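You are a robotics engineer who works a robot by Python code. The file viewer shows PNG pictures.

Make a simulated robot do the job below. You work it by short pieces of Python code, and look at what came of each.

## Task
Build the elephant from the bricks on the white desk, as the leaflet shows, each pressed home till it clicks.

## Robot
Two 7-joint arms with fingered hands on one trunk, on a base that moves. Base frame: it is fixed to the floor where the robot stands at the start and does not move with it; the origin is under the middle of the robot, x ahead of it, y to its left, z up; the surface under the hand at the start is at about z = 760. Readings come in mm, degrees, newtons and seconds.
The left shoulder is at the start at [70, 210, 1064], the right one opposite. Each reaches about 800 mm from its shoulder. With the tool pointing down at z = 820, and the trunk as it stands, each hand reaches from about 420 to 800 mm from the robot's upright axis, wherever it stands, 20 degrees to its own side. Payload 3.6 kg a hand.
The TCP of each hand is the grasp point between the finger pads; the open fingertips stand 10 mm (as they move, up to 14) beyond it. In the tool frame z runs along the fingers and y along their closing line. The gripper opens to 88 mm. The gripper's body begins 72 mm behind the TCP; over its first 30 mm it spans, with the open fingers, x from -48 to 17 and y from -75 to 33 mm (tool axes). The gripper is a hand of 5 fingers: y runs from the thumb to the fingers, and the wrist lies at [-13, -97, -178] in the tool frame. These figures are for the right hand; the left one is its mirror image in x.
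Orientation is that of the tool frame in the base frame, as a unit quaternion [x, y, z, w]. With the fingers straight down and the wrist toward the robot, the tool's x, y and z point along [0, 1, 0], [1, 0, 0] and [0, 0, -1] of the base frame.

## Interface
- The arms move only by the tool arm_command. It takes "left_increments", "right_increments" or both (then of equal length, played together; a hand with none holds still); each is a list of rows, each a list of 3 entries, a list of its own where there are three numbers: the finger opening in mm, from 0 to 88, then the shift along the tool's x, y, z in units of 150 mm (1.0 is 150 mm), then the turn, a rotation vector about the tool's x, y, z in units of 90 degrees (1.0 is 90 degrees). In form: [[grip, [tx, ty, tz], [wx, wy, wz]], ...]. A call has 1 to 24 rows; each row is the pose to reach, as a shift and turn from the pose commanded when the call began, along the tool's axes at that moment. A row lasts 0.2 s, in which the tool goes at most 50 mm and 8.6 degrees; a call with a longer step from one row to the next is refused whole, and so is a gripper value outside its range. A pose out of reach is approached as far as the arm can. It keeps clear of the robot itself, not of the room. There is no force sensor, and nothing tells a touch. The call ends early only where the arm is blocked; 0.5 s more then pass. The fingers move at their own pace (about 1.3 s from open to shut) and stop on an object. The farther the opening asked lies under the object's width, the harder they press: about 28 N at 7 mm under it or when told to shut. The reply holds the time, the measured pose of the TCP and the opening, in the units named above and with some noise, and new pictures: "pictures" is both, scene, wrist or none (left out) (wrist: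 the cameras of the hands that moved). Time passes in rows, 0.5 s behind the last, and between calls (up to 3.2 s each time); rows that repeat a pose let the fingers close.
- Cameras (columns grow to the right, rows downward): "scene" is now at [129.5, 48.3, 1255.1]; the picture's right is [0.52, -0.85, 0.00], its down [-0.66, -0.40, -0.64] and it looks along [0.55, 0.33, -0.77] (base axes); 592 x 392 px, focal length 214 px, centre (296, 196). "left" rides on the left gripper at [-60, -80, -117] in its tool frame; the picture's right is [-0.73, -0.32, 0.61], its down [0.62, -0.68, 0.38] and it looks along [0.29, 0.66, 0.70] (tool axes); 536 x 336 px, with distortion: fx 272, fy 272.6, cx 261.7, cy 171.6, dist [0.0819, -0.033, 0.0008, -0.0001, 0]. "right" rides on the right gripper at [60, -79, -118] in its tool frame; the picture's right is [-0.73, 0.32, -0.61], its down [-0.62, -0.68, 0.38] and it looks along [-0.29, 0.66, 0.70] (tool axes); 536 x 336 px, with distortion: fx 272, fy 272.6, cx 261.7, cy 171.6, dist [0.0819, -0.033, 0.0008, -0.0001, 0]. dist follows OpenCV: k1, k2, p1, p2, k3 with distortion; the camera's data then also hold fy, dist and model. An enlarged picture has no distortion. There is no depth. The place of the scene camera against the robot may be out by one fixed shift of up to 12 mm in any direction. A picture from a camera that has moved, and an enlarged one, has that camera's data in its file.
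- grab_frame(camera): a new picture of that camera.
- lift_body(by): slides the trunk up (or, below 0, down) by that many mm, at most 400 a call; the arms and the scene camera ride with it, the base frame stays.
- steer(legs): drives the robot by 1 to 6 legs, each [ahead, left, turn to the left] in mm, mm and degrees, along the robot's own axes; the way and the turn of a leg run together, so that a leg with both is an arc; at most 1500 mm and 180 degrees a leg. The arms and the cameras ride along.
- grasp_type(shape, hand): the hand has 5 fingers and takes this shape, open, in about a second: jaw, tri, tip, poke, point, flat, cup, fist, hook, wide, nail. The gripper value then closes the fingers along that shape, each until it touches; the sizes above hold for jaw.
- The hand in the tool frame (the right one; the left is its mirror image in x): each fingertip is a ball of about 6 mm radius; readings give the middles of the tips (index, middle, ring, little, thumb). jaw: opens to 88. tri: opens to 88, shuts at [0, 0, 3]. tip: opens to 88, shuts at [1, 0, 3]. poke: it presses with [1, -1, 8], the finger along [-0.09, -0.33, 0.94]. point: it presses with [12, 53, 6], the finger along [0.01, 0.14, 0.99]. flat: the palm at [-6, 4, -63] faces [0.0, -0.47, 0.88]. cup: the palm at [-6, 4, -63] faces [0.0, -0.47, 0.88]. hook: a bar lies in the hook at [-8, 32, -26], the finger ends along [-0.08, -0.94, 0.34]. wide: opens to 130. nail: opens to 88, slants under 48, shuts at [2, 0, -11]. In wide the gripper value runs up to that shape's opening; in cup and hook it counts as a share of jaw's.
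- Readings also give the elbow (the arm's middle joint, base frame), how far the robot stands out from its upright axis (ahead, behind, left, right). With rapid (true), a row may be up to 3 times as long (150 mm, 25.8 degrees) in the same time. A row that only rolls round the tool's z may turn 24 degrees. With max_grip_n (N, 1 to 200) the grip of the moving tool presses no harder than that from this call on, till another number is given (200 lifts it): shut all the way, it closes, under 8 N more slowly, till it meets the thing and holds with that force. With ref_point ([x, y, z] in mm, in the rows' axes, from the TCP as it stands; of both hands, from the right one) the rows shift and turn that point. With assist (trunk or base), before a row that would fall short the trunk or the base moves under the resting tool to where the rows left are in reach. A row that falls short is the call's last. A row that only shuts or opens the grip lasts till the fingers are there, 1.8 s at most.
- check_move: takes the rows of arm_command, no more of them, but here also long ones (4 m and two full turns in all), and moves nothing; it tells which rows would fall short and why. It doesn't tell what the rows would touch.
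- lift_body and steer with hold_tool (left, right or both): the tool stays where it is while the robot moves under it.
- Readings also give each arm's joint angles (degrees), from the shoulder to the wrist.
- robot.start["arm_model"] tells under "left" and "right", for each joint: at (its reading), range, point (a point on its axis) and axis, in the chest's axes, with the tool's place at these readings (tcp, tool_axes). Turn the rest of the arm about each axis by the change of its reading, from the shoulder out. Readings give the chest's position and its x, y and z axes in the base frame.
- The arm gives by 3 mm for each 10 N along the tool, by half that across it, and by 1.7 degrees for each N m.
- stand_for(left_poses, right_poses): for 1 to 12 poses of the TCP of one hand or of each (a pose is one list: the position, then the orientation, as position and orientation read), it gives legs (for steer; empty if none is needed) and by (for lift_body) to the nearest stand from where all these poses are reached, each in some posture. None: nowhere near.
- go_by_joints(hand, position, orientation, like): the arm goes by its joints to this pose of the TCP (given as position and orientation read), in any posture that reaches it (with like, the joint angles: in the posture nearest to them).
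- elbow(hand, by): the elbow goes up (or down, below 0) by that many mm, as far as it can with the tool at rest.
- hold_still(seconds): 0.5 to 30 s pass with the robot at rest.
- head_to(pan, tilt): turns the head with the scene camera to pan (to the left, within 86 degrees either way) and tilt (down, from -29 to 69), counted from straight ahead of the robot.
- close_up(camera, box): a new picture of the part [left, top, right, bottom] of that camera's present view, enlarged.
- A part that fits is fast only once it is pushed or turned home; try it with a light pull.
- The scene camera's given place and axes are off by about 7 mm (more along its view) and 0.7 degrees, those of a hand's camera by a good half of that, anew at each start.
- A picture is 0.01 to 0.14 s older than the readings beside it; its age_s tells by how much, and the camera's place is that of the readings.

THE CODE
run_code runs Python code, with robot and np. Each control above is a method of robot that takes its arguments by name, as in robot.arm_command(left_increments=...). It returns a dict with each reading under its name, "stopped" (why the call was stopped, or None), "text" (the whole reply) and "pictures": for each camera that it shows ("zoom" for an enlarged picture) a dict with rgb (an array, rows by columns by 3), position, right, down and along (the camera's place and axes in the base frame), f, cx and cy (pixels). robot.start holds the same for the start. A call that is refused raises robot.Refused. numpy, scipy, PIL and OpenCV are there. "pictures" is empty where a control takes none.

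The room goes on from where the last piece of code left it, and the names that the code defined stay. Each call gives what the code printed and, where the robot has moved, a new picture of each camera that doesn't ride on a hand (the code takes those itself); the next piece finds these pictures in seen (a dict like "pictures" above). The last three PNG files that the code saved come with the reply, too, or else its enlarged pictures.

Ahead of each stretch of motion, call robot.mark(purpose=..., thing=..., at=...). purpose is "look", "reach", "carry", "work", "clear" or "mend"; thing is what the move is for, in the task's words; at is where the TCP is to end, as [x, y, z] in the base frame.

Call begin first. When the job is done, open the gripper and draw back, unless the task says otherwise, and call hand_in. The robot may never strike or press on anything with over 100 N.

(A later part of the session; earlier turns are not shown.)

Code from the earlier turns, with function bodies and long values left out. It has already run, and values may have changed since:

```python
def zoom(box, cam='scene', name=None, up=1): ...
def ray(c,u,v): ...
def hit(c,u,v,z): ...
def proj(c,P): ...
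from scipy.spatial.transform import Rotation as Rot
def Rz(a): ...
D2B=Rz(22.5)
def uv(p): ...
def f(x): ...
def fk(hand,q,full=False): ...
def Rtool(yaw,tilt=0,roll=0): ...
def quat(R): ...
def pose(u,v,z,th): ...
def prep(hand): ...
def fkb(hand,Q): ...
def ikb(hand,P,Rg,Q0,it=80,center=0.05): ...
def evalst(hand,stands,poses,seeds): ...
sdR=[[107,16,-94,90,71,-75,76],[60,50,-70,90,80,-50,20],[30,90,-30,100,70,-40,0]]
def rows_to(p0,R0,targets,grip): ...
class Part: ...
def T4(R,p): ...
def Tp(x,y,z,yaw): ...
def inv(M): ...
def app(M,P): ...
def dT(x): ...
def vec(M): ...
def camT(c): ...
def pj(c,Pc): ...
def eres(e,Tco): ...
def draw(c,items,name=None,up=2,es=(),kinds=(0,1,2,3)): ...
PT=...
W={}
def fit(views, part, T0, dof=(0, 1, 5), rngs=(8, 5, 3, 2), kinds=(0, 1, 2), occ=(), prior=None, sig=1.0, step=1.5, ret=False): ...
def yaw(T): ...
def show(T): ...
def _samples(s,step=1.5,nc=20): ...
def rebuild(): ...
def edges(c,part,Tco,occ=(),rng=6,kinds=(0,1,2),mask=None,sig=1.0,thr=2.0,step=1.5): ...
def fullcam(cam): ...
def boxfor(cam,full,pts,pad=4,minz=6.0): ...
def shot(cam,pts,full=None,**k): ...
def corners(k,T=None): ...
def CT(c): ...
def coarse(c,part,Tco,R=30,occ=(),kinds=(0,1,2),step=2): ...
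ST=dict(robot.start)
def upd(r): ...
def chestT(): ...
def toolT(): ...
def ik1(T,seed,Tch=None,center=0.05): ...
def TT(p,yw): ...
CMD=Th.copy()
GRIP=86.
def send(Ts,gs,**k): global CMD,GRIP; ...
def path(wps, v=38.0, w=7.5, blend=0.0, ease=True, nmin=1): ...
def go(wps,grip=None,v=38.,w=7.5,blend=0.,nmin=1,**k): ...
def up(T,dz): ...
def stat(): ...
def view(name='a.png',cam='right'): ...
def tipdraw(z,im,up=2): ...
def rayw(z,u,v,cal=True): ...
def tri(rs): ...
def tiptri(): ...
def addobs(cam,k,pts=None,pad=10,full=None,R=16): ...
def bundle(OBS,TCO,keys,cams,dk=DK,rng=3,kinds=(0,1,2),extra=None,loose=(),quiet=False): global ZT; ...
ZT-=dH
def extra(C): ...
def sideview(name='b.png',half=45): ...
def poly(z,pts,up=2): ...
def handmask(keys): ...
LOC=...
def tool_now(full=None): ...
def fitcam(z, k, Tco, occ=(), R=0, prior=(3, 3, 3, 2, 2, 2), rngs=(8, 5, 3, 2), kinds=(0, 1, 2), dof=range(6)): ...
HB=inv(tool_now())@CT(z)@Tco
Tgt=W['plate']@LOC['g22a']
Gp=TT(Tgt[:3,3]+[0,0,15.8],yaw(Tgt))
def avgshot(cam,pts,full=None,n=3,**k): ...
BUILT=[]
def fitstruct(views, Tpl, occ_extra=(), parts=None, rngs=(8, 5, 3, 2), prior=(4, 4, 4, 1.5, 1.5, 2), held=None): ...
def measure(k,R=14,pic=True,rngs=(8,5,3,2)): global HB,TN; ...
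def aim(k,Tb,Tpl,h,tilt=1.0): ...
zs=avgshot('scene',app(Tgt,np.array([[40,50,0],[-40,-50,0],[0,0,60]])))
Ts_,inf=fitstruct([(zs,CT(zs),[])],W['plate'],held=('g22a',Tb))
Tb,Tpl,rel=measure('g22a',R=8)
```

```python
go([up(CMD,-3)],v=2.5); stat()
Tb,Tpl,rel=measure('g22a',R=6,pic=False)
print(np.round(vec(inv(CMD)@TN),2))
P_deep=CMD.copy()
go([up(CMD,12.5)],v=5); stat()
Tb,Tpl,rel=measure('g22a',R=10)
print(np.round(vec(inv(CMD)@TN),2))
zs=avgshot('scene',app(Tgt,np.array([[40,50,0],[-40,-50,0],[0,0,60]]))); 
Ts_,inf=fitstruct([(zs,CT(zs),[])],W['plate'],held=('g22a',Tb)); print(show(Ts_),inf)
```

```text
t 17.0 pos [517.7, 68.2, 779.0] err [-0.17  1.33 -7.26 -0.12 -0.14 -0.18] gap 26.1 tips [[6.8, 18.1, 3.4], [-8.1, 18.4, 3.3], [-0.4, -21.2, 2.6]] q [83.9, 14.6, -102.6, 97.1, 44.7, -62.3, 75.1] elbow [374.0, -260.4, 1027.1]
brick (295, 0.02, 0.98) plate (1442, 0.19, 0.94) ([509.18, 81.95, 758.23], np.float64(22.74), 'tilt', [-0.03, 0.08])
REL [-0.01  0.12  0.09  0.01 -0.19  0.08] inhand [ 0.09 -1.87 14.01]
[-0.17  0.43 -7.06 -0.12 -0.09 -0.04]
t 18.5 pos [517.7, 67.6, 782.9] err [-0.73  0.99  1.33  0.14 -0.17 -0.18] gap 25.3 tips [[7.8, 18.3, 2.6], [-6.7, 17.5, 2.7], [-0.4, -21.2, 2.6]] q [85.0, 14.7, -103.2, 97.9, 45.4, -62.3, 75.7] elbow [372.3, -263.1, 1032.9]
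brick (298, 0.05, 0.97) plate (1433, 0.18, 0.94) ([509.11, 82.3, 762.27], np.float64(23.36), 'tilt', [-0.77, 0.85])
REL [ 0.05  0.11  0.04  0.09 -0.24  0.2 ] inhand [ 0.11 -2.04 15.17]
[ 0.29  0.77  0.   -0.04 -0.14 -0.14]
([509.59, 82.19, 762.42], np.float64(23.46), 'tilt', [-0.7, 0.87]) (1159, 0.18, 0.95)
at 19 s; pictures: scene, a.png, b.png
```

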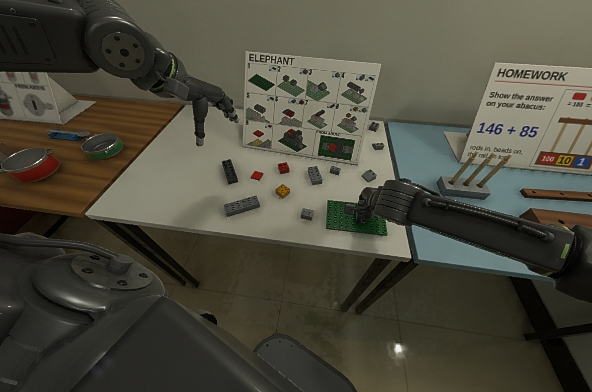

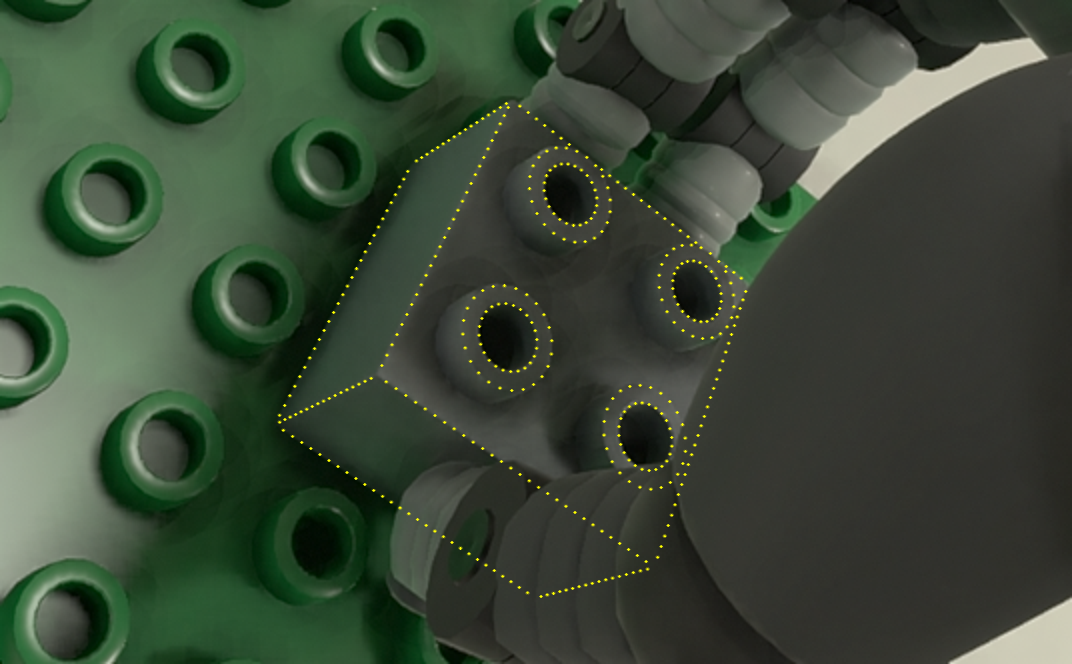

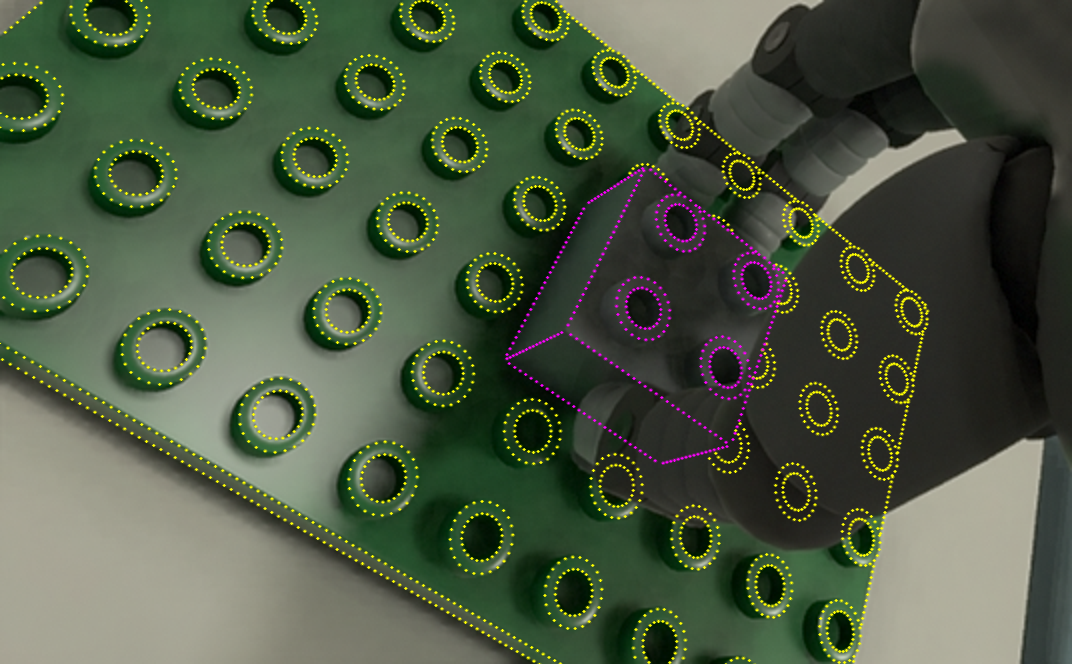

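```python
robot.mark(purpose='clear',thing='grey 2x2 brick',at=up(CMD,60)[:3,3].tolist())
Tr=up(CMD,-3.2)
send([Tr,Tr],[22.,48.]); stat()
BUILT.append('g22a')
def dpose(k,dz=15.8): 
    p=D2B.T@W[k][:3,3]; return (p[0],p[1],p[2]+dz,(yaw(W[k])-22.5+60)%180-60)
print({k:np.round(dpose(k),1).tolist() for k in W})
st2=[(u,v,h,cz) for u in (160,175,190) for v in (-30,-10,10) for h in (35,45,55) for cz in (1030,1065,1110)]
M2,Q2,E2=evalst('right',st2,[dpose('g22b'),dpose('g22b',70),dpose('s3'),dpose('s3',70),(640,-260,900,55)],sdR)
o=np.argsort(-M2[:,:2].min(1))
for i in o[:30]: print(st2[i],np.round(M2[i]).astype(int).tolist(),np.round(Q2[i,0]).astype(int).tolist(),np.round(Rz(st2[i][2])@E2[i,0]+[st2[i][0],st2[i][1],st2[i][3]]))
```

```text
t 20.2 pos [515.7, 69.3, 782.2] err [ 1.61 -0.18 -1.18  0.14 -0.17 -0.18] gap 47.8 tips [[7.0, 29.5, 2.7], [-6.8, 30.3, 4.0], [0.3, -31.4, 3.5]] q [84.7, 14.7, -103.3, 97.9, 45.0, -62.2, 75.9] elbow [370.7, -263.2, 1033.1]
{'g22a': [604.2, -94.6, 775.5, 26.0], 'g22b': [954.3, -200.8, 775.5, 63.9], 's3': [834.4, -206.4, 775.5, 107.4], 's2': [667.7, -164.6, 775.5, 36.7], 's1': [491.0, 14.6, 775.5, 83.6], 'g24': [640.9, 8.7, 775.5, 111.1], 'g12': [673.3, -55.0, 775.5, 73.8], 'red': [657.8, 114.7, 775.5, 27.8], 'org': [558.8, 97.8, 775.5, 56.0], 'g26': [485.8, 201.5, 775.5, 30.5], 'tile': [616.2, 194.7, 775.5, 78.8], 'd26': [614.4, 285.1, 775.5, -58.2], 'plate': [502.2, -118.6, 775.5, 0.3]}
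(190, -30, 45, 1110) [23, 23, 13, 9, -33] [31, 75, -42, 41, 126, -58, -75] [ 642. -289. 1036.]
(190, -30, 35, 1110) [21, 21, 10, 7, 11] [60, 60, -69, 31, 124, -60, -75] [ 641. -281. 1031.]
(190, -30, 45, 1065) [23, 20, 10, 7, -65] [39, 82, -53, 48, 130, -58, -70] [ 639. -305. 1024.]
(190, -10, 45, 1110) [20, 20, 11, 7, -42] [31, 74, -42, 36, 127, -61, -78] [ 643. -267. 1035.]
(190, -30, 35, 1065) [21, 19, 8, 2, 9] [68, 66, -78, 40, 126, -60, -69] [ 637. -304. 1014.]
(190, -10, 45, 1065) [20, 18, 8, 5, -77] [36, 81, -49, 44, 131, -61, -74] [ 638. -285. 1021.]
(190, -10, 55, 1110) [18, 19, 9, 6, 7] [-25, 76, 15, 37, 128, -63, -81] [ 645. -250. 1035.]
(175, -30, 45, 1110) [18, 19, 9, 6, -11] [45, 70, -53, 28, 126, -63, -80] [ 643. -256. 1031.]
(190, -30, 55, 1065) [18, 20, 8, 5, -98] [96, 98, -123, 49, 146, -56, -79] [ 646. -284. 1047.]
(190, -10, 35, 1110) [17, 18, 8, 5, 9] [60, 59, -68, 25, 125, -64, -80] [ 643. -255. 1030.]
(190, -30, 55, 1030) [21, 17, 6, 3, -98] [91, 100, -109, 53, 137, -60, -72] [ 638. -294. 1020.]
(175, -30, 45, 1065) [19, 17, 7, 4, -39] [50, 77, -61, 38, 129, -62, -73] [ 637. -282. 1015.]
(190, -10, 35, 1065) [19, 17, 6, 1, 7] [68, 66, -78, 36, 127, -62, -73] [ 637. -284. 1014.]
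(190, -30, 35, 1030) [20, 16, 4, -10, 9] [77, 69, -87, 44, 127, -61, -66] [ 635. -314. 1000.]
(190, 10, 45, 1110) [16, 17, 9, 5, -49] [34, 73, -43, 30, 128, -65, -83] [ 646. -240. 1033.]
(190, 10, 45, 1065) [17, 15, 6, 3, -86] [35, 81, -47, 39, 131, -64, -77] [ 639. -264. 1018.]
(190, -30, 45, 1030) [22, 15, 8, 4, -52] [60, 86, -74, 51, 132, -59, -68] [ 637. -312. 1011.]
(190, -10, 55, 1065) [15, 17, 6, 3, -98] [100, 97, -128, 45, 149, -59, -82] [ 646. -263. 1044.]
(175, -30, 35, 1065) [16, 15, 6, 1, 12] [70, 59, -78, 26, 126, -65, -75] [ 637. -268. 1009.]
(190, -10, 55, 1030) [19, 15, 4, 1, -98] [94, 100, -112, 48, 138, -62, -76] [ 638. -274. 1017.]
(190, -10, 35, 1030) [18, 14, 3, -25, 7] [76, 69, -86, 41, 128, -63, -69] [ 634. -295. 1000.]
(190, 10, 35, 1065) [16, 14, 4, -11, 6] [67, 66, -77, 31, 128, -65, -76] [ 638. -261. 1012.]
(175, -30, 55, 1030) [19, 14, 4, 1, -98] [89, 95, -111, 44, 143, -62, -76] [ 638. -274. 1019.]
(175, -10, 45, 1065) [16, 14, 5, 2, -50] [50, 76, -60, 33, 130, -65, -77] [ 639. -258. 1014.]
(190, 10, 55, 1110) [14, 16, 6, 3, 9] [-17, 76, 8, 29, 130, -67, -86] [ 651. -221. 1034.]
(175, -30, 45, 1030) [18, 14, 5, 2, -30] [63, 81, -74, 42, 130, -63, -70] [ 634. -292. 1002.]
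(190, -10, 45, 1030) [20, 14, 6, 2, -64] [57, 86, -72, 48, 133, -61, -71] [ 636. -293. 1010.]
(175, -30, 35, 1030) [16, 13, 3, -14, 11] [77, 63, -86, 33, 128, -65, -70] [ 633. -285.  996.]
(160, -30, 45, 1065) [13, 13, 4, 2, -13] [61, 69, -67, 21, 128, -68, -80] [ 641. -240. 1009.]
(160, -30, 55, 1065) [13, 14, 4, 1, -98] [14, 81, -23, 26, 131, -68, -81] [ 642. -235. 1012.]
at 20 s; pictures: scene
```

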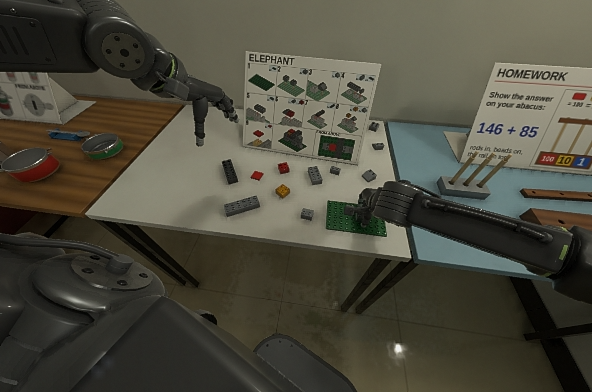

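```python
def DP(u,v,z,th): return TT(D2B@np.array([u,v,z]),th+22.5)
robot.mark(purpose='reach',thing='far grey 2x2 brick',at=(W['g22b'][:3,3]+[0,0,16]).tolist())
Tw=DP(600,-255,875,45)
print(ik1(Tw,ST['right_joint angles']))
go([up(CMD,45),Tw],v=35,blend=0.5); stat()
view('a.png')
zs=avgshot('scene',corners('plate')); Tpl,inf=fitstruct([(zs,CT(zs),[])],W['plate']); print(show(Tpl),inf)
draw(zs,[(PT['plate'],inv(CT(zs))@Tpl),(PT['g22a'],inv(CT(zs))@Tpl@LOC['g22a'])],'b.png',kinds=(0,1))
W['plate']=Tp(Tpl[0,3],Tpl[1,3],ZT,yaw(Tpl))
st2=[(u,v,h,1065) for u,v,h in [(0,0,-22.5),(30,-7,-2),(60,-14,18),(90,-20,38)]]
M2,Q2,E2=evalst('right',st2,[(600,-255,875,45)],sdR); print(np.round(M2),np.round(Q2),np.round(E2))
```

```text
(array([ 91.75270596,  12.75015535, -97.61246497,  49.52042923,
       118.3166086 , -54.92149762, -38.97761623]), np.float64(1.8314980518625095e-13), np.float64(26.078502382258826))
t 22.7 pos [652.2, -5.4, 874.6] err [-0.05  0.64  0.4   0.25  0.07 -0.13] gap 47.9 tips [[7.0, 29.5, 2.7], [-6.8, 30.3, 4.0], [0.3, -31.4, 3.5]] q [86.6, 13.4, -84.5, 50.7, 104.9, -60.3, -35.8] elbow [374.4, -257.1, 1051.9]
([508.71, 82.1, 759.75], np.float64(23.05), 'tilt', [0.02, -0.04]) (1566, 0.15, 0.97)
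[[26.]
 [33.]
 [31.]
 [13.]] [[[  92.   12.  -98.   48.  119.  -55.  -40.]]

 [[  96.   55. -101.   90.  104.  -48.  -17.]]

 [[  15.  102.  -25.  113.  104.  -40.  -13.]]

 [[  71.  134.  -86.  125.  110.  -39.  -24.]]] [[[ 374. -247.    6.]]

 [[ 266. -447.   16.]]

 [[  81. -515.   54.]]

 [[-111. -454.   65.]]]
at 23 s; pictures: scene, a.png, b.png
```

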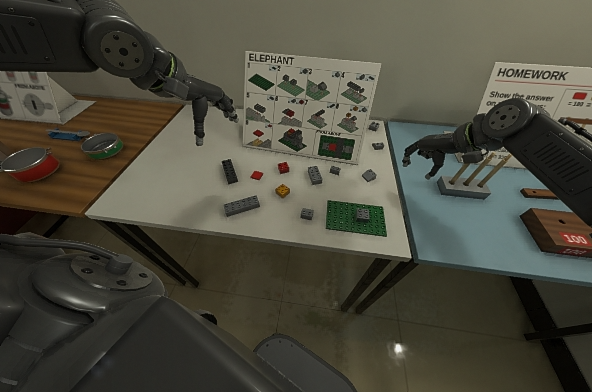

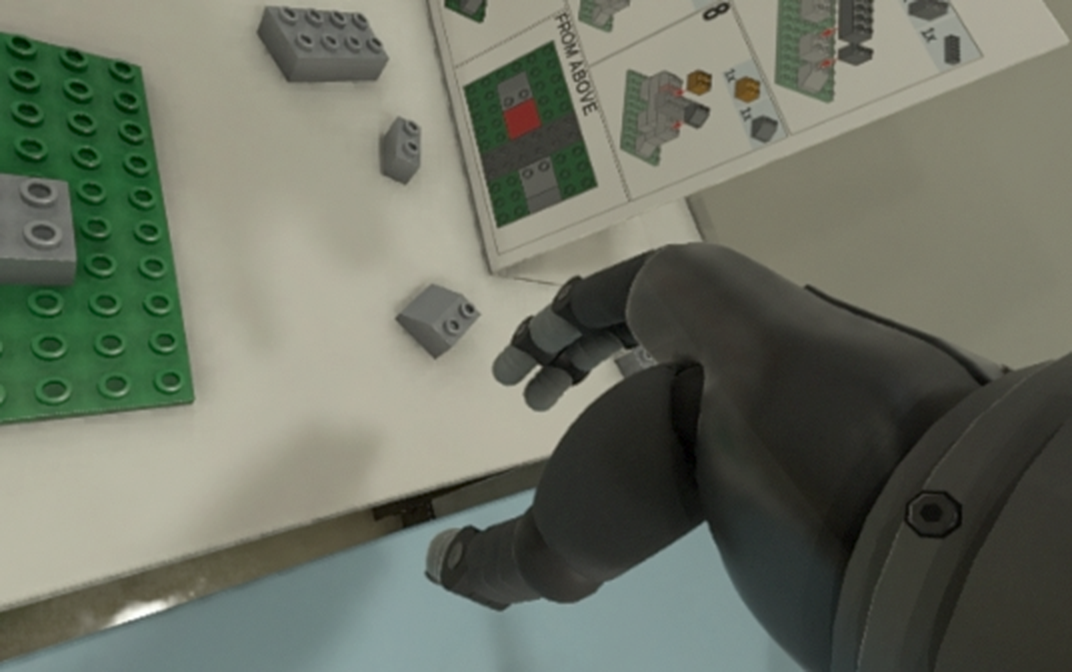

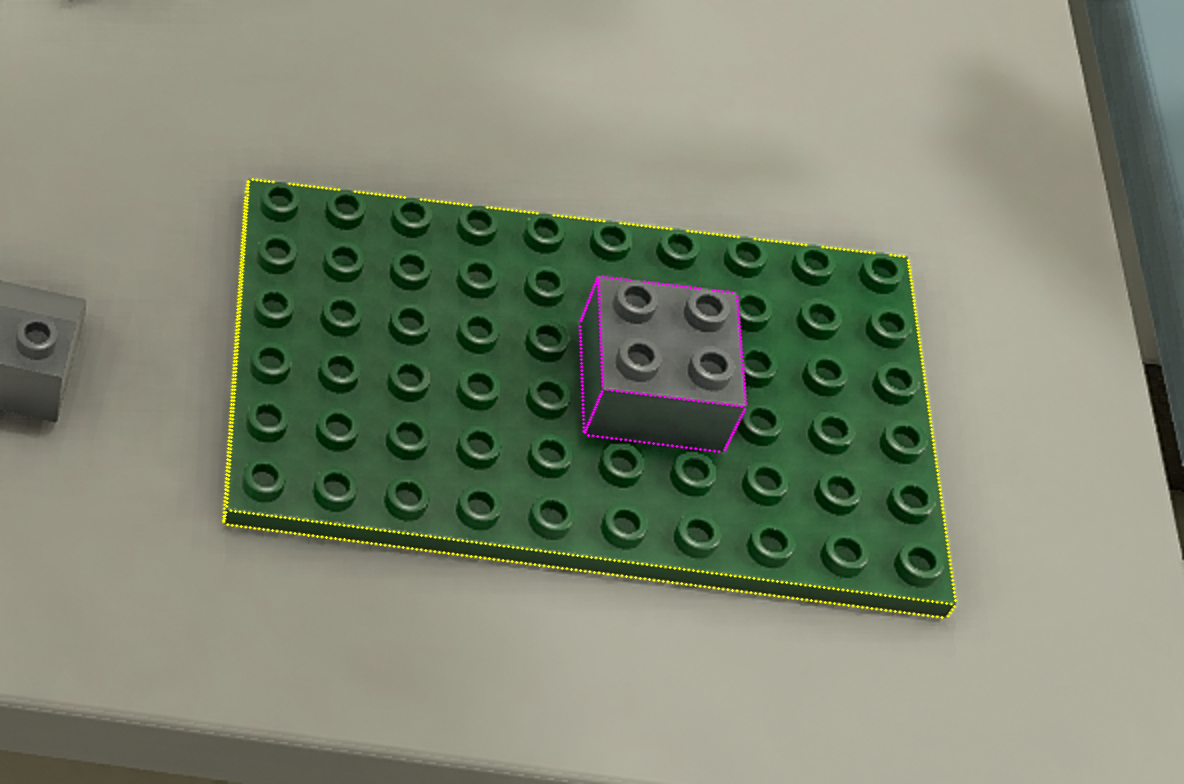

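```python
def stand():
    x,y,h=ST['robot x, y, heading']; p=D2B.T@np.array([x,y,0]); return np.array([p[0],p[1],h-22.5])
def leg_to(u,v,h):
    s=stand(); d=Rz(-s[2])@np.array([u-s[0],v-s[1],0]); t=h-s[2]
    k=np.sinc(np.radians(t/2)/np.pi); a=Rz(-t/2)@d/k
    return [float(a[0]),float(a[1]),float(t)]
lg=leg_to(30,-20,38); print(lg)
r=upd(robot.steer(legs=[lg],hold_tool='right')); print(r['stopped'],stand()); stat(); print(ST['stands out'],ST['chest position'])
r=upd(robot.head_to(pan=-45,tilt=52)); print(ST['head pan, tilt'])
view('a.png','scene')
```

```text
[28.311667423805453, -25.193513240198207, 60.3]
None [ 33.90843859 -26.05988857  38.1       ]
t 31.7 pos [650.8, -2.0, 875.5] err [ 2.54  3.25 -0.5   0.    0.   -0.49] gap 47.9 tips [[7.0, 29.5, 2.7], [-6.8, 30.3, 4.0], [0.3, -31.4, 3.5]] q [88.4, 122.8, -91.3, 113.7, 102.2, -51.9, -21.0] elbow [423.0, -306.5, 1064.7]
[451.0, 267.0, 526.0, 606.0] [35.2, -7.6, 1063.0]
[-45.0, 51.9]
at 34 s; pictures: scene, a.png
```

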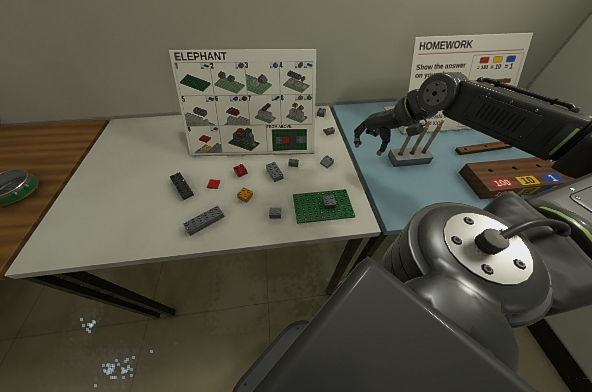

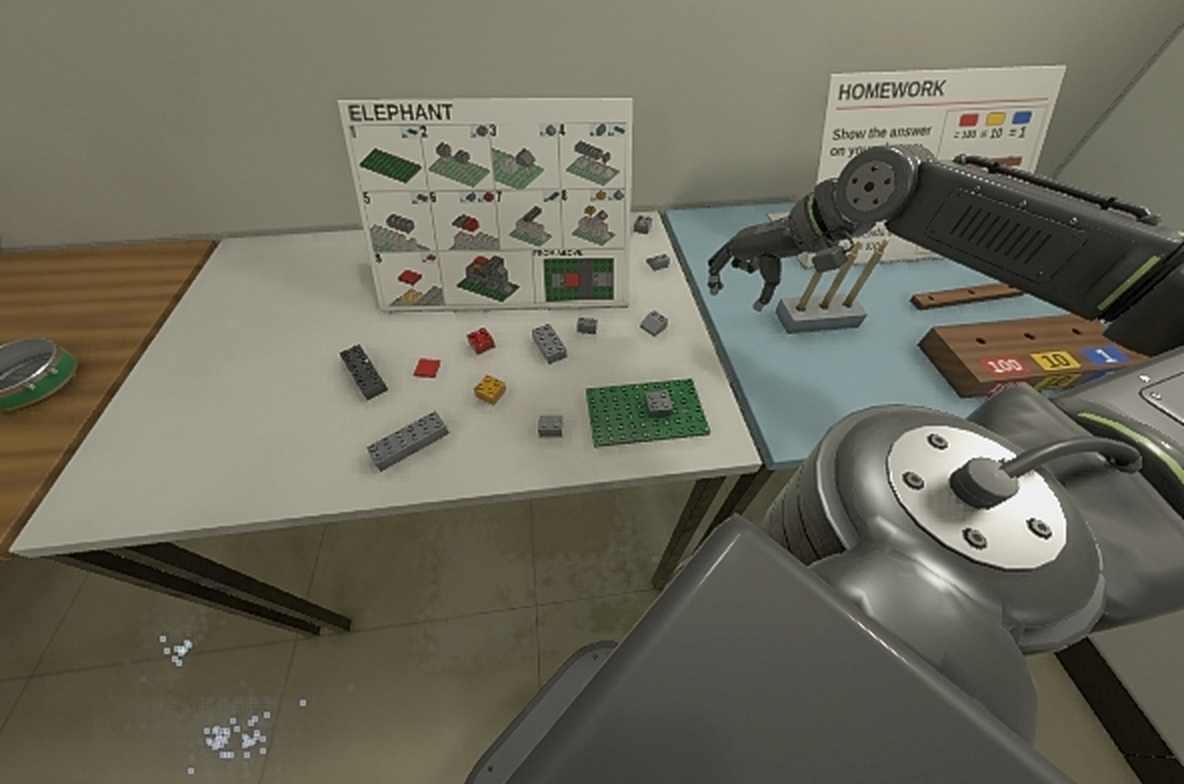

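```python
s=stand(); lg=leg_to(183,-16,s[2]); print(lg)
r=upd(robot.steer(legs=[lg])); print(r['stopped'],stand()); CMD=toolT(); stat(); print(ST['stands out'],ST['chest position'],uv(CMD[:3,3]))
view('a.png')
view('b.png','scene')
for T in (DP(*dpose('g22b',75)),DP(*dpose('g22b'))):
    print(ik1(T,ST['right_joint angles']))
    print(robot.check_move(right_increments=rows_to(CMD[:3,3],CMD[:3,:3],[(T[:3,3],T[:3,:3])],48))['text'])
```

```text
[123.58177367116303, -84.16548481885853, 0.0]
None [177.84035742 -11.75105412  38.3       ]
t 35.3 pos [785.5, 63.4, 874.0] err [0. 0. 0. 0. 0. 0.] gap 47.9 tips [[7.0, 29.5, 2.7], [-6.8, 30.3, 4.0], [0.3, -31.4, 3.5]] q [88.4, 122.8, -91.3, 113.6, 102.3, -51.9, -21.0] elbow [556.0, -239.1, 1066.8]
[452.0, 267.0, 525.0, 607.0] [169.7, 60.4, 1063.9] [ 750. -242.  874.]
(array([ 82.21307607,  72.55328655, -91.0298429 ,  38.61319292,
       129.64557463, -66.5699615 , -69.49338642]), np.float64(2.2644839009088542e-13), np.float64(14.430038501373858))
every row is in reach
right fingertips at the last pose, as now bent (base frame): [[952.0, 211.0, 833.0], [966.0, 210.0, 832.0], [978.0, 174.0, 883.0], [987.0, 172.0, 888.0], [955.0, 150.0, 833.0]]
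(array([ 65.8848135 ,  67.53261056, -75.10335986,  31.07144853,
       128.17450339, -64.96271918, -75.52554132]), np.float64(2.828290928412897e-13), np.float64(16.037280818049965))
every row is in reach
right fingertips at the last pose, as now bent (base frame): [[952.0, 211.0, 774.0], [966.0, 210.0, 773.0], [978.0, 174.0, 824.0], [987.0, 172.0, 829.0], [955.0, 150.0, 774.0]]
at 35 s; pictures: scene, a.png, b.png
```

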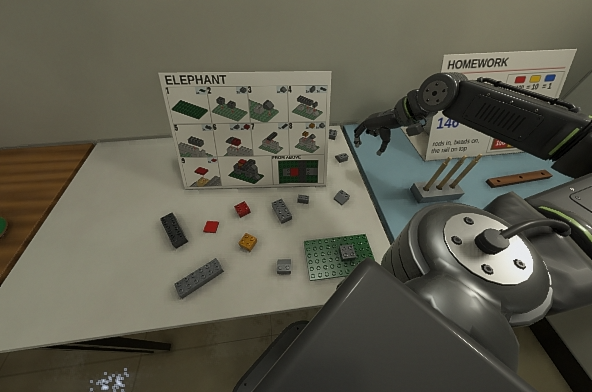

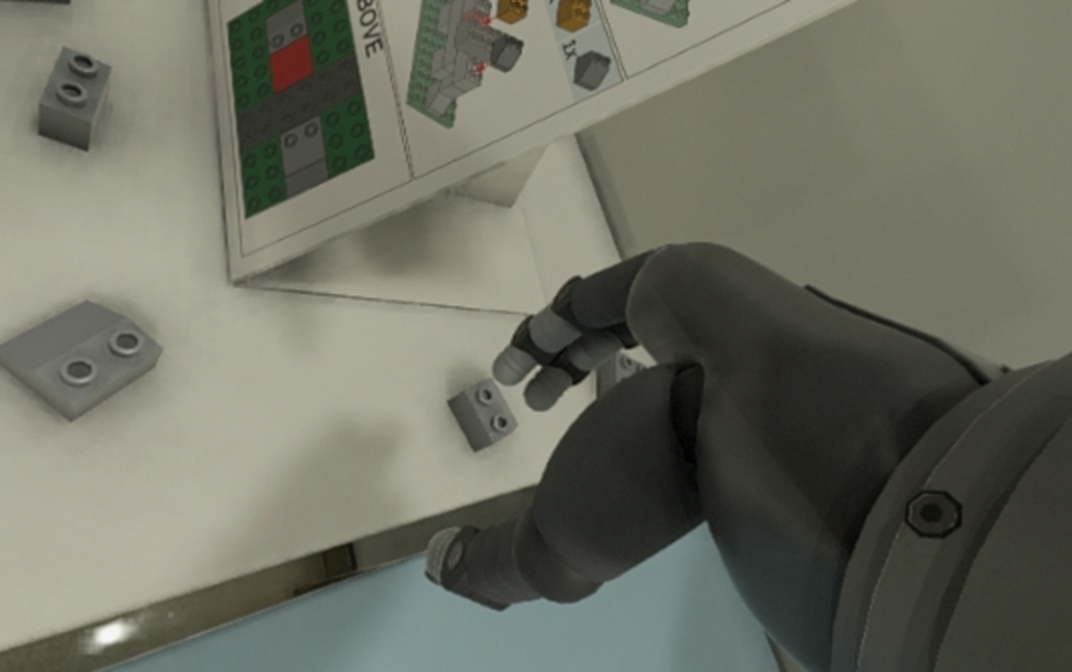

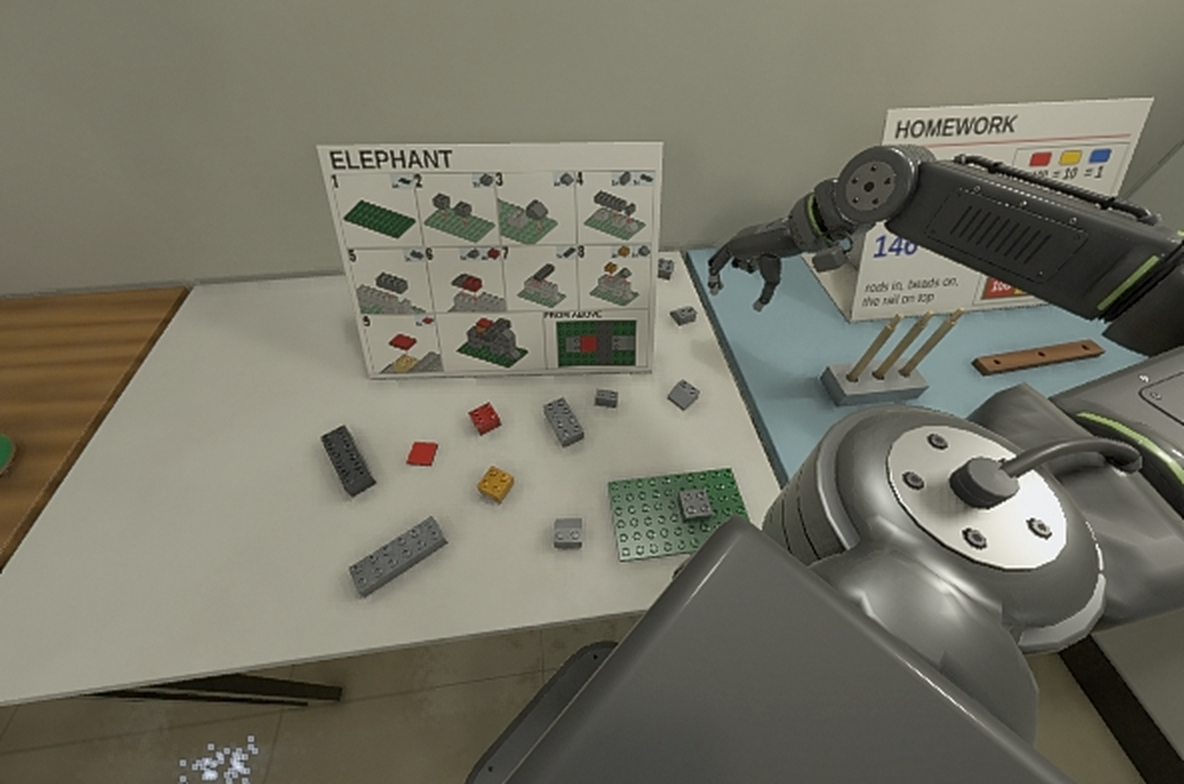

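```python
def look(k,R=20,cam='right',masks=('thumb','fing'),pic=None,T0=None,full=None,pad=14):
    T0=W[k] if T0 is None else T0
    z=avgshot(cam,corners(k,T0),full,pad=pad,n=2); Tc=CT(z)
    occ=[handmask(masks)] if cam=='right' else []
    Tco,info=fitcam(z,k,inv(Tc)@T0,occ,R=R,prior=(5,5,5,1,1,3))
    T=Tc@Tco; print('look',k,info,show(T),'d',np.round(T[:3,3]-T0[:3,3],2))
    if pic: draw(z,[(PT[k],Tco)],pic)
    return T
def palmpoly():
    pass
for k in ('s2','g12','s3'): look(k,masks=())
for k in ('s2','g12','s3','red'): look(k,cam='scene',pad=4)
```

```text
look s2 (345, 0.05, 0.99) ([680.7, 102.57, 760.94], np.float64(-120.68), 'tilt', [0.04, 0.15]) d [ 0.84 -0.92  1.24]
look g12 (297, 0.1, 0.97) ([643.87, 206.2, 760.53], np.float64(96.52), 'tilt', [0.64, -0.06]) d [ 0.75 -0.65  0.82]
look s3 (330, 0.05, 1.0) ([851.03, 128.04, 760.61], np.float64(129.95), 'tilt', [-0.09, -0.25]) d [ 1.13 -0.64  0.9 ]
look s2 (340, 0.04, 0.99) ([680.64, 101.68, 760.26], np.float64(-120.7), 'tilt', [-0.27, -0.18]) d [ 0.78 -1.81  0.56]
look g12 (302, 0.05, 0.98) ([643.15, 204.84, 761.28], np.float64(96.48), 'tilt', [0.05, -0.31]) d [ 0.02 -2.01  1.58]
look s3 (350, 0.06, 0.98) ([852.32, 126.78, 758.82], np.float64(130.04), 'tilt', [-0.05, -0.28]) d [ 2.43 -1.9  -0.88]
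look red (375, 0.08, 0.99) ([565.95, 356.62, 758.4], np.float64(50.11), 'tilt', [-0.38, -0.39]) d [ 2.1  -1.06 -1.31]
at 35 s; pictures: 242_zoom.png, 244_zoom.png, 245_zoom.png
```

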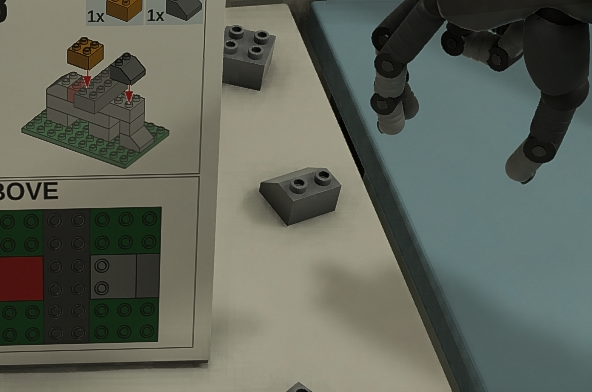

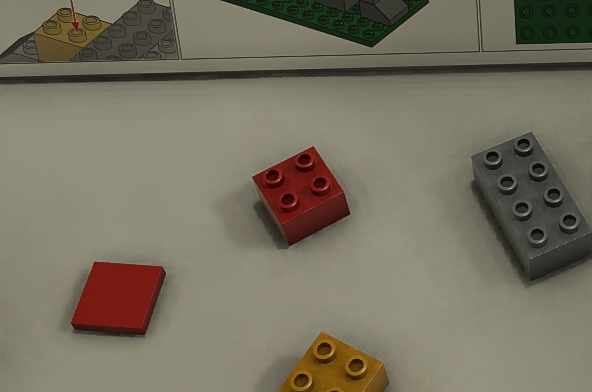

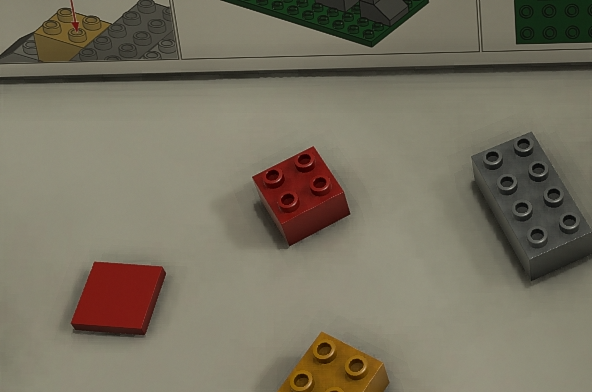

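```python
def gpose(k,T=None,dz=15.8,off=(0,0)):
    T=W[k] if T is None else T
    th=(yaw(T)-22.5+GY.get(k,60))%180-GY.get(k,60)+22.5
    return TT(app(T,[off[0],off[1],0])+[0,0,dz],th)
GY={'d26':-10}
G=gpose('g22b')
go([up(G,60)@T4(np.eye(3),[10,-25,0]),up(G,36)],v=38,blend=0.6); stat()
full=view('b.png'); TN=tool_now(full)
Tb=look('g22b',masks=('fing',),pic='a.png',full=full); print(np.round(vec(inv(CMD)@TN),2))
```

```text
t 38.2 pos [958.4, 181.5, 813.3] err [ 0.17  1.78 -1.79 -0.01 -0.34  0.07] gap 47.9 tips [[7.0, 29.5, 2.7], [-6.8, 30.3, 4.0], [0.3, -31.4, 3.5]] q [82.3, 72.0, -98.0, 38.1, 136.8, -63.2, -72.8] elbow [690.8, -19.1, 1042.3]
look g22b (344, 0.05, 0.97) ([960.02, 177.09, 758.99], np.float64(86.31), 'tilt', [-0.09, 0.19]) d [ 1.56 -2.63 -0.72]
[-0.23  0.16 -0.5  -0.17 -0.17  0.14]
at 38 s; pictures: scene, b.png, a.png
```

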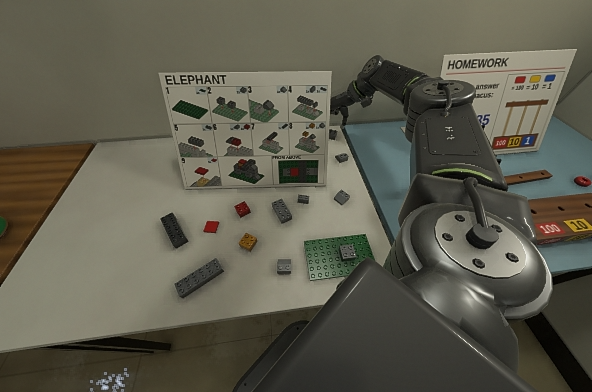

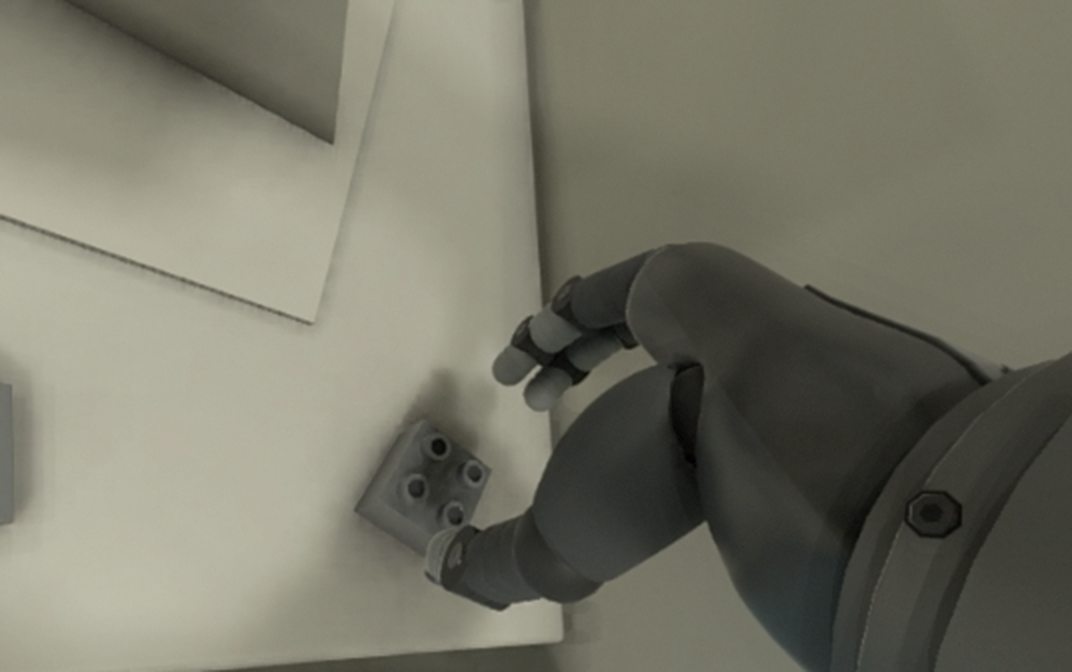

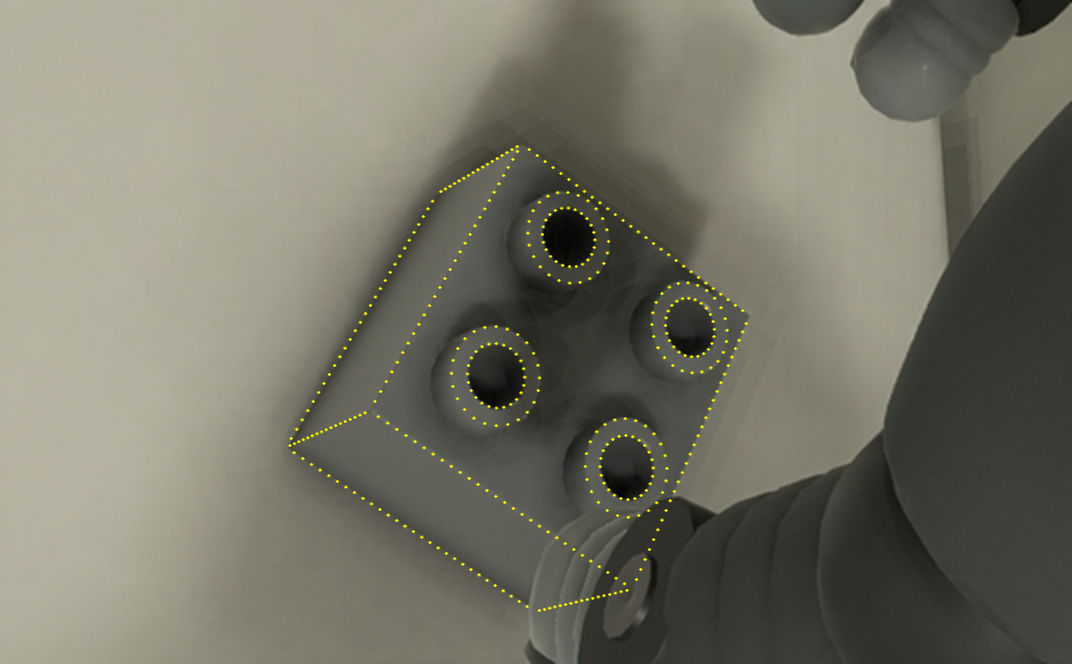

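```python
def flat(T,z=None): return Tp(T[0,3],T[1,3],T[2,3] if z is None else z,yaw(T))
def grasp(k,Tb,dz=15.8,off=(0,0),g=22.):
    global HB
    Tb=flat(Tb,0.5*(ZT+Tb[2,3])); W[k]=Tb
    G=gpose(k,Tb,dz,off)
    Ts=path([up(G,16),G],v=14,blend=0.3)
    send(Ts+[G],[GRIP]*len(Ts)+[GRIP])
    send([G],[g]); stat()
    HB=inv(G)@Tb
    return G
def held(k,pic='a.png',R=10):
    global HB,TN
    full=fullcam('right'); TN=tool_now(full)
    z=avgshot('right',corners(k,TN@HB),full,pad=12,n=2); Tc=CT(z)
    Tco,info=fitcam(z,k,inv(Tc)@TN@HB,[handmask(['thumb'])],R=R,prior=(3,3,3,4,4,4)); HB=inv(TN)@Tc@Tco
    Rn=np.round(HB[:3,:3]); print('held',info,np.round(HB[:3,3],2),'rot',np.round(np.degrees(Rot.from_matrix(HB[:3,:3]@Rn.T).as_rotvec()),2))
    if pic: draw(z,[(PT[k],Tco)],pic)
G=grasp('g22b',Tb)
held('g22b')
```

```text
t 40.9 pos [959.8, 178.2, 777.3] err [ 0.29  1.09 -2.15 -0.12 -0.23 -0.02] gap 23.3 tips [[7.1, 20.6, 3.8], [-7.6, 19.2, 3.3], [-0.1, -19.3, 2.1]] q [74.8, 68.8, -95.6, 32.2, 141.9, -62.1, -78.3] elbow [690.7, -2.2, 1026.4]
held (298, 0.07, 0.99) [-1.00e-02 -6.40e-01  1.71e+01] rot [ 0.7  -0.29  1.55]
at 41 s; pictures: scene, a.png
```

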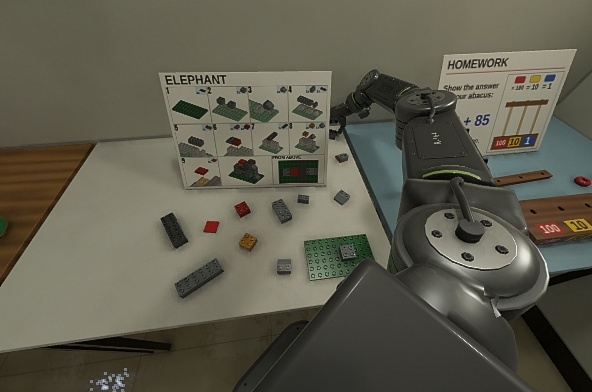

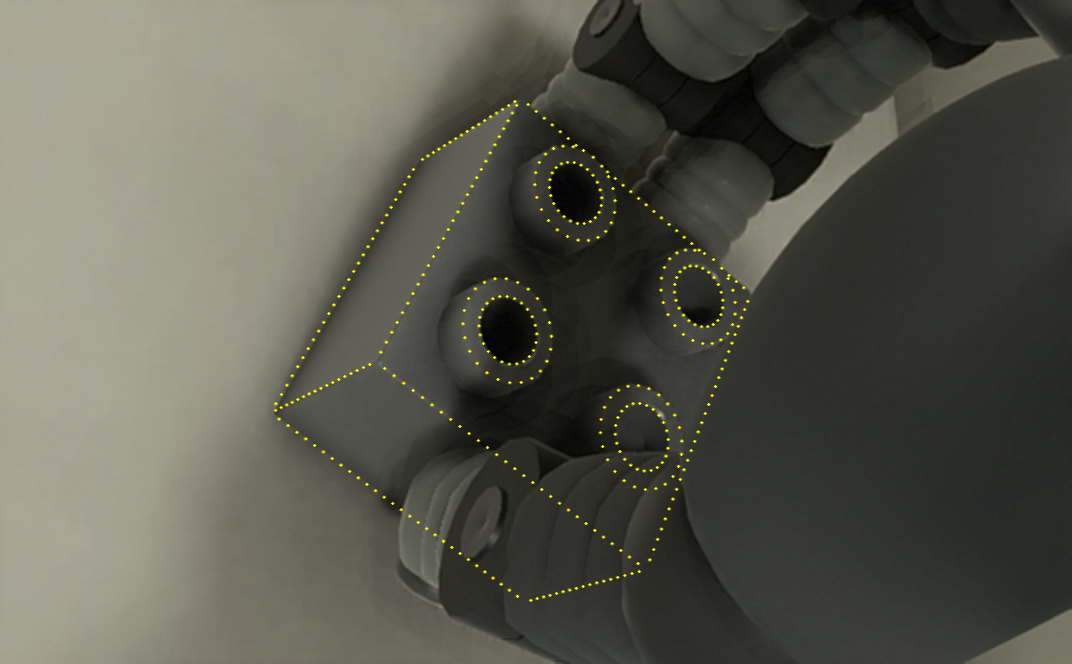

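```python
nm=['s1','g26','g12','g24','s2','red','org','tile','d26']
ps=[]
for k in nm:
    p=list(dpose(k)); 
    if k=='d26': p[3]+=180
    ps.append(tuple(p))
ps+=[(614,285,820,121.8),(641,9,820,111),(502,-70,782,0),(502,-182,782,0),(502,-70,860,0),(502,-100,885,0),(502,-134,845,90)]
stands=[(u,v,h,cz) for u in (-20,10,40,70) for v in (110,150,190) for h in (10,20,30) for cz in (1100,1150,1200)]
M,Qs,Es=evalst('right',stands,ps,sdR)
o=np.argsort(-M.min(1)); print(nm)
for i in o[:12]: print(stands[i],np.round(M[i]).astype(int).tolist(),np.round(Qs[i,-2]).astype(int).tolist(),np.round(Qs[i,8]).astype(int).tolist())
```

```text
['s1', 'g26', 'g12', 'g24', 's2', 'red', 'org', 'tile', 'd26']
(40, 190, 20, 1200) [40, 21, 26, 11, 45, 46, 41, 47, 15, 17, 12, 23, 34, 12, 12, 26] [42, 106, -82, 132, 22, -41, 88] [67, 14, -95, 32, 127, -66, -100]
(10, 150, 30, 1200) [39, 21, 28, 12, 47, 47, 42, 48, 13, 16, 13, 22, 33, 11, 11, 25] [39, 111, -85, 133, 17, -41, 100] [65, 19, -90, 25, 127, -68, -102]
(70, 190, 10, 1200) [39, 19, 28, 12, 47, 43, 42, 45, 10, 15, 13, 22, 32, 11, 10, 27] [18, 95, -52, 134, 26, -48, 81] [66, -4, -94, 17, 124, -71, -104]
(40, 190, 30, 1200) [27, 20, 28, 15, 56, 48, 36, 52, 23, 23, 15, 21, 30, 10, 10, 25] [38, 118, -92, 134, 6, -33, 108] [65, 36, -93, 54, 125, -58, -92]
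(10, 190, 30, 1150) [35, 18, 24, 9, 42, 46, 35, 45, 18, 17, 9, 18, 31, 9, 11, 22] [47, 123, -86, 133, 34, -33, 82] [72, 35, -97, 51, 130, -63, -92]
(10, 190, 30, 1200) [29, 24, 23, 8, 40, 51, 42, 48, 16, 18, 10, 25, 35, 14, 15, 22] [41, 115, -89, 129, 15, -33, 99] [65, 29, -92, 38, 129, -65, -100]
(70, 190, 20, 1200) [34, 17, 31, 17, 49, 43, 35, 49, 23, 23, 17, 19, 30, 7, 7, 27] [39, 109, -85, 137, 15, -41, 95] [67, 22, -97, 51, 124, -58, -91]
(40, 190, 20, 1150) [33, 18, 27, 12, 45, 41, 34, 44, 17, 17, 11, 16, 27, 7, 7, 25] [44, 112, -76, 137, 36, -42, 79] [73, 21, -99, 47, 129, -64, -92]
(10, 150, 30, 1150) [32, 18, 28, 13, 45, 42, 35, 46, 16, 16, 12, 15, 26, 6, 6, 27] [44, 118, -80, 138, 31, -41, 89] [72, 28, -96, 43, 129, -65, -92]
(10, 190, 30, 1100) [29, 11, 23, 8, 25, 40, 29, 42, 17, 16, 6, 12, 26, 6, 8, 18] [58, 128, -82, 136, 54, -39, 63] [79, 39, -100, 59, 131, -64, -87]
(70, 190, 10, 1150) [32, 17, 28, 13, 46, 39, 35, 43, 15, 16, 12, 15, 25, 6, 6, 22] [46, 99, -71, 138, 38, -52, 72] [73, 7, -100, 40, 128, -66, -92]
(40, 150, 30, 1200) [33, 16, 33, 18, 60, 44, 35, 51, 22, 23, 18, 18, 29, 6, 6, 27] [37, 114, -88, 138, 9, -42, 107] [65, 28, -93, 47, 125, -59, -92]
at 41 s; pictures: none, as the robot has not moved
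```

```python
Tgt=W['plate']@LOC['g22b']
robot.mark(purpose='carry',thing='far grey 2x2 brick',at=(Tgt[:3,3]+[0,0,17]).tolist())
go([up(CMD,22),DP(915,-240,820,58)],v=25,blend=0.4); stat()
r=upd(robot.lift_body(by=135)); print(r['stopped'],ST['chest position']); CMD=toolT(); stat()
c=view('b.png','left'); c['cam']='left'
print([uv(hit(c,u,v,0)).tolist() for u,v in [(0,335),(535,335),(535,0),(268,335)]])
held('g22b')
```

```text
t 42.5 pos [936.2, 129.7, 819.8] err [ 1.19  1.09  0.2  -0.25 -0.21 -0.1 ] gap 25.1 tips [[8.0, 19.1, 2.9], [-7.6, 19.2, 3.3], [0.7, -19.3, 1.7]] q [81.9, 87.5, -95.3, 59.6, 129.4, -56.1, -61.8] elbow [672.0, -97.5, 1055.7]
None [169.8, 60.6, 1197.6]
t 44.7 pos [935.4, 129.3, 954.9] err [0. 0. 0. 0. 0. 0.] gap 25.0 tips [[8.0, 19.1, 2.9], [-7.6, 19.2, 3.3], [0.8, -20.3, 2.1]] q [87.6, 87.3, -101.5, 59.3, 130.2, -56.0, -62.1] elbow [674.7, -95.7, 1190.1]
[[-1253.0, 5577.0, 0.0], [199.0, 357.0, 0.0], [1530.0, 223.0, 0.0], [-67.0, 1314.0, 0.0]]
held (309, 0.03, 0.96) [ 0.38 -1.08 17.53] rot [ 0.73 -0.53  0.92]
at 45 s; pictures: scene, b.png, a.png
```

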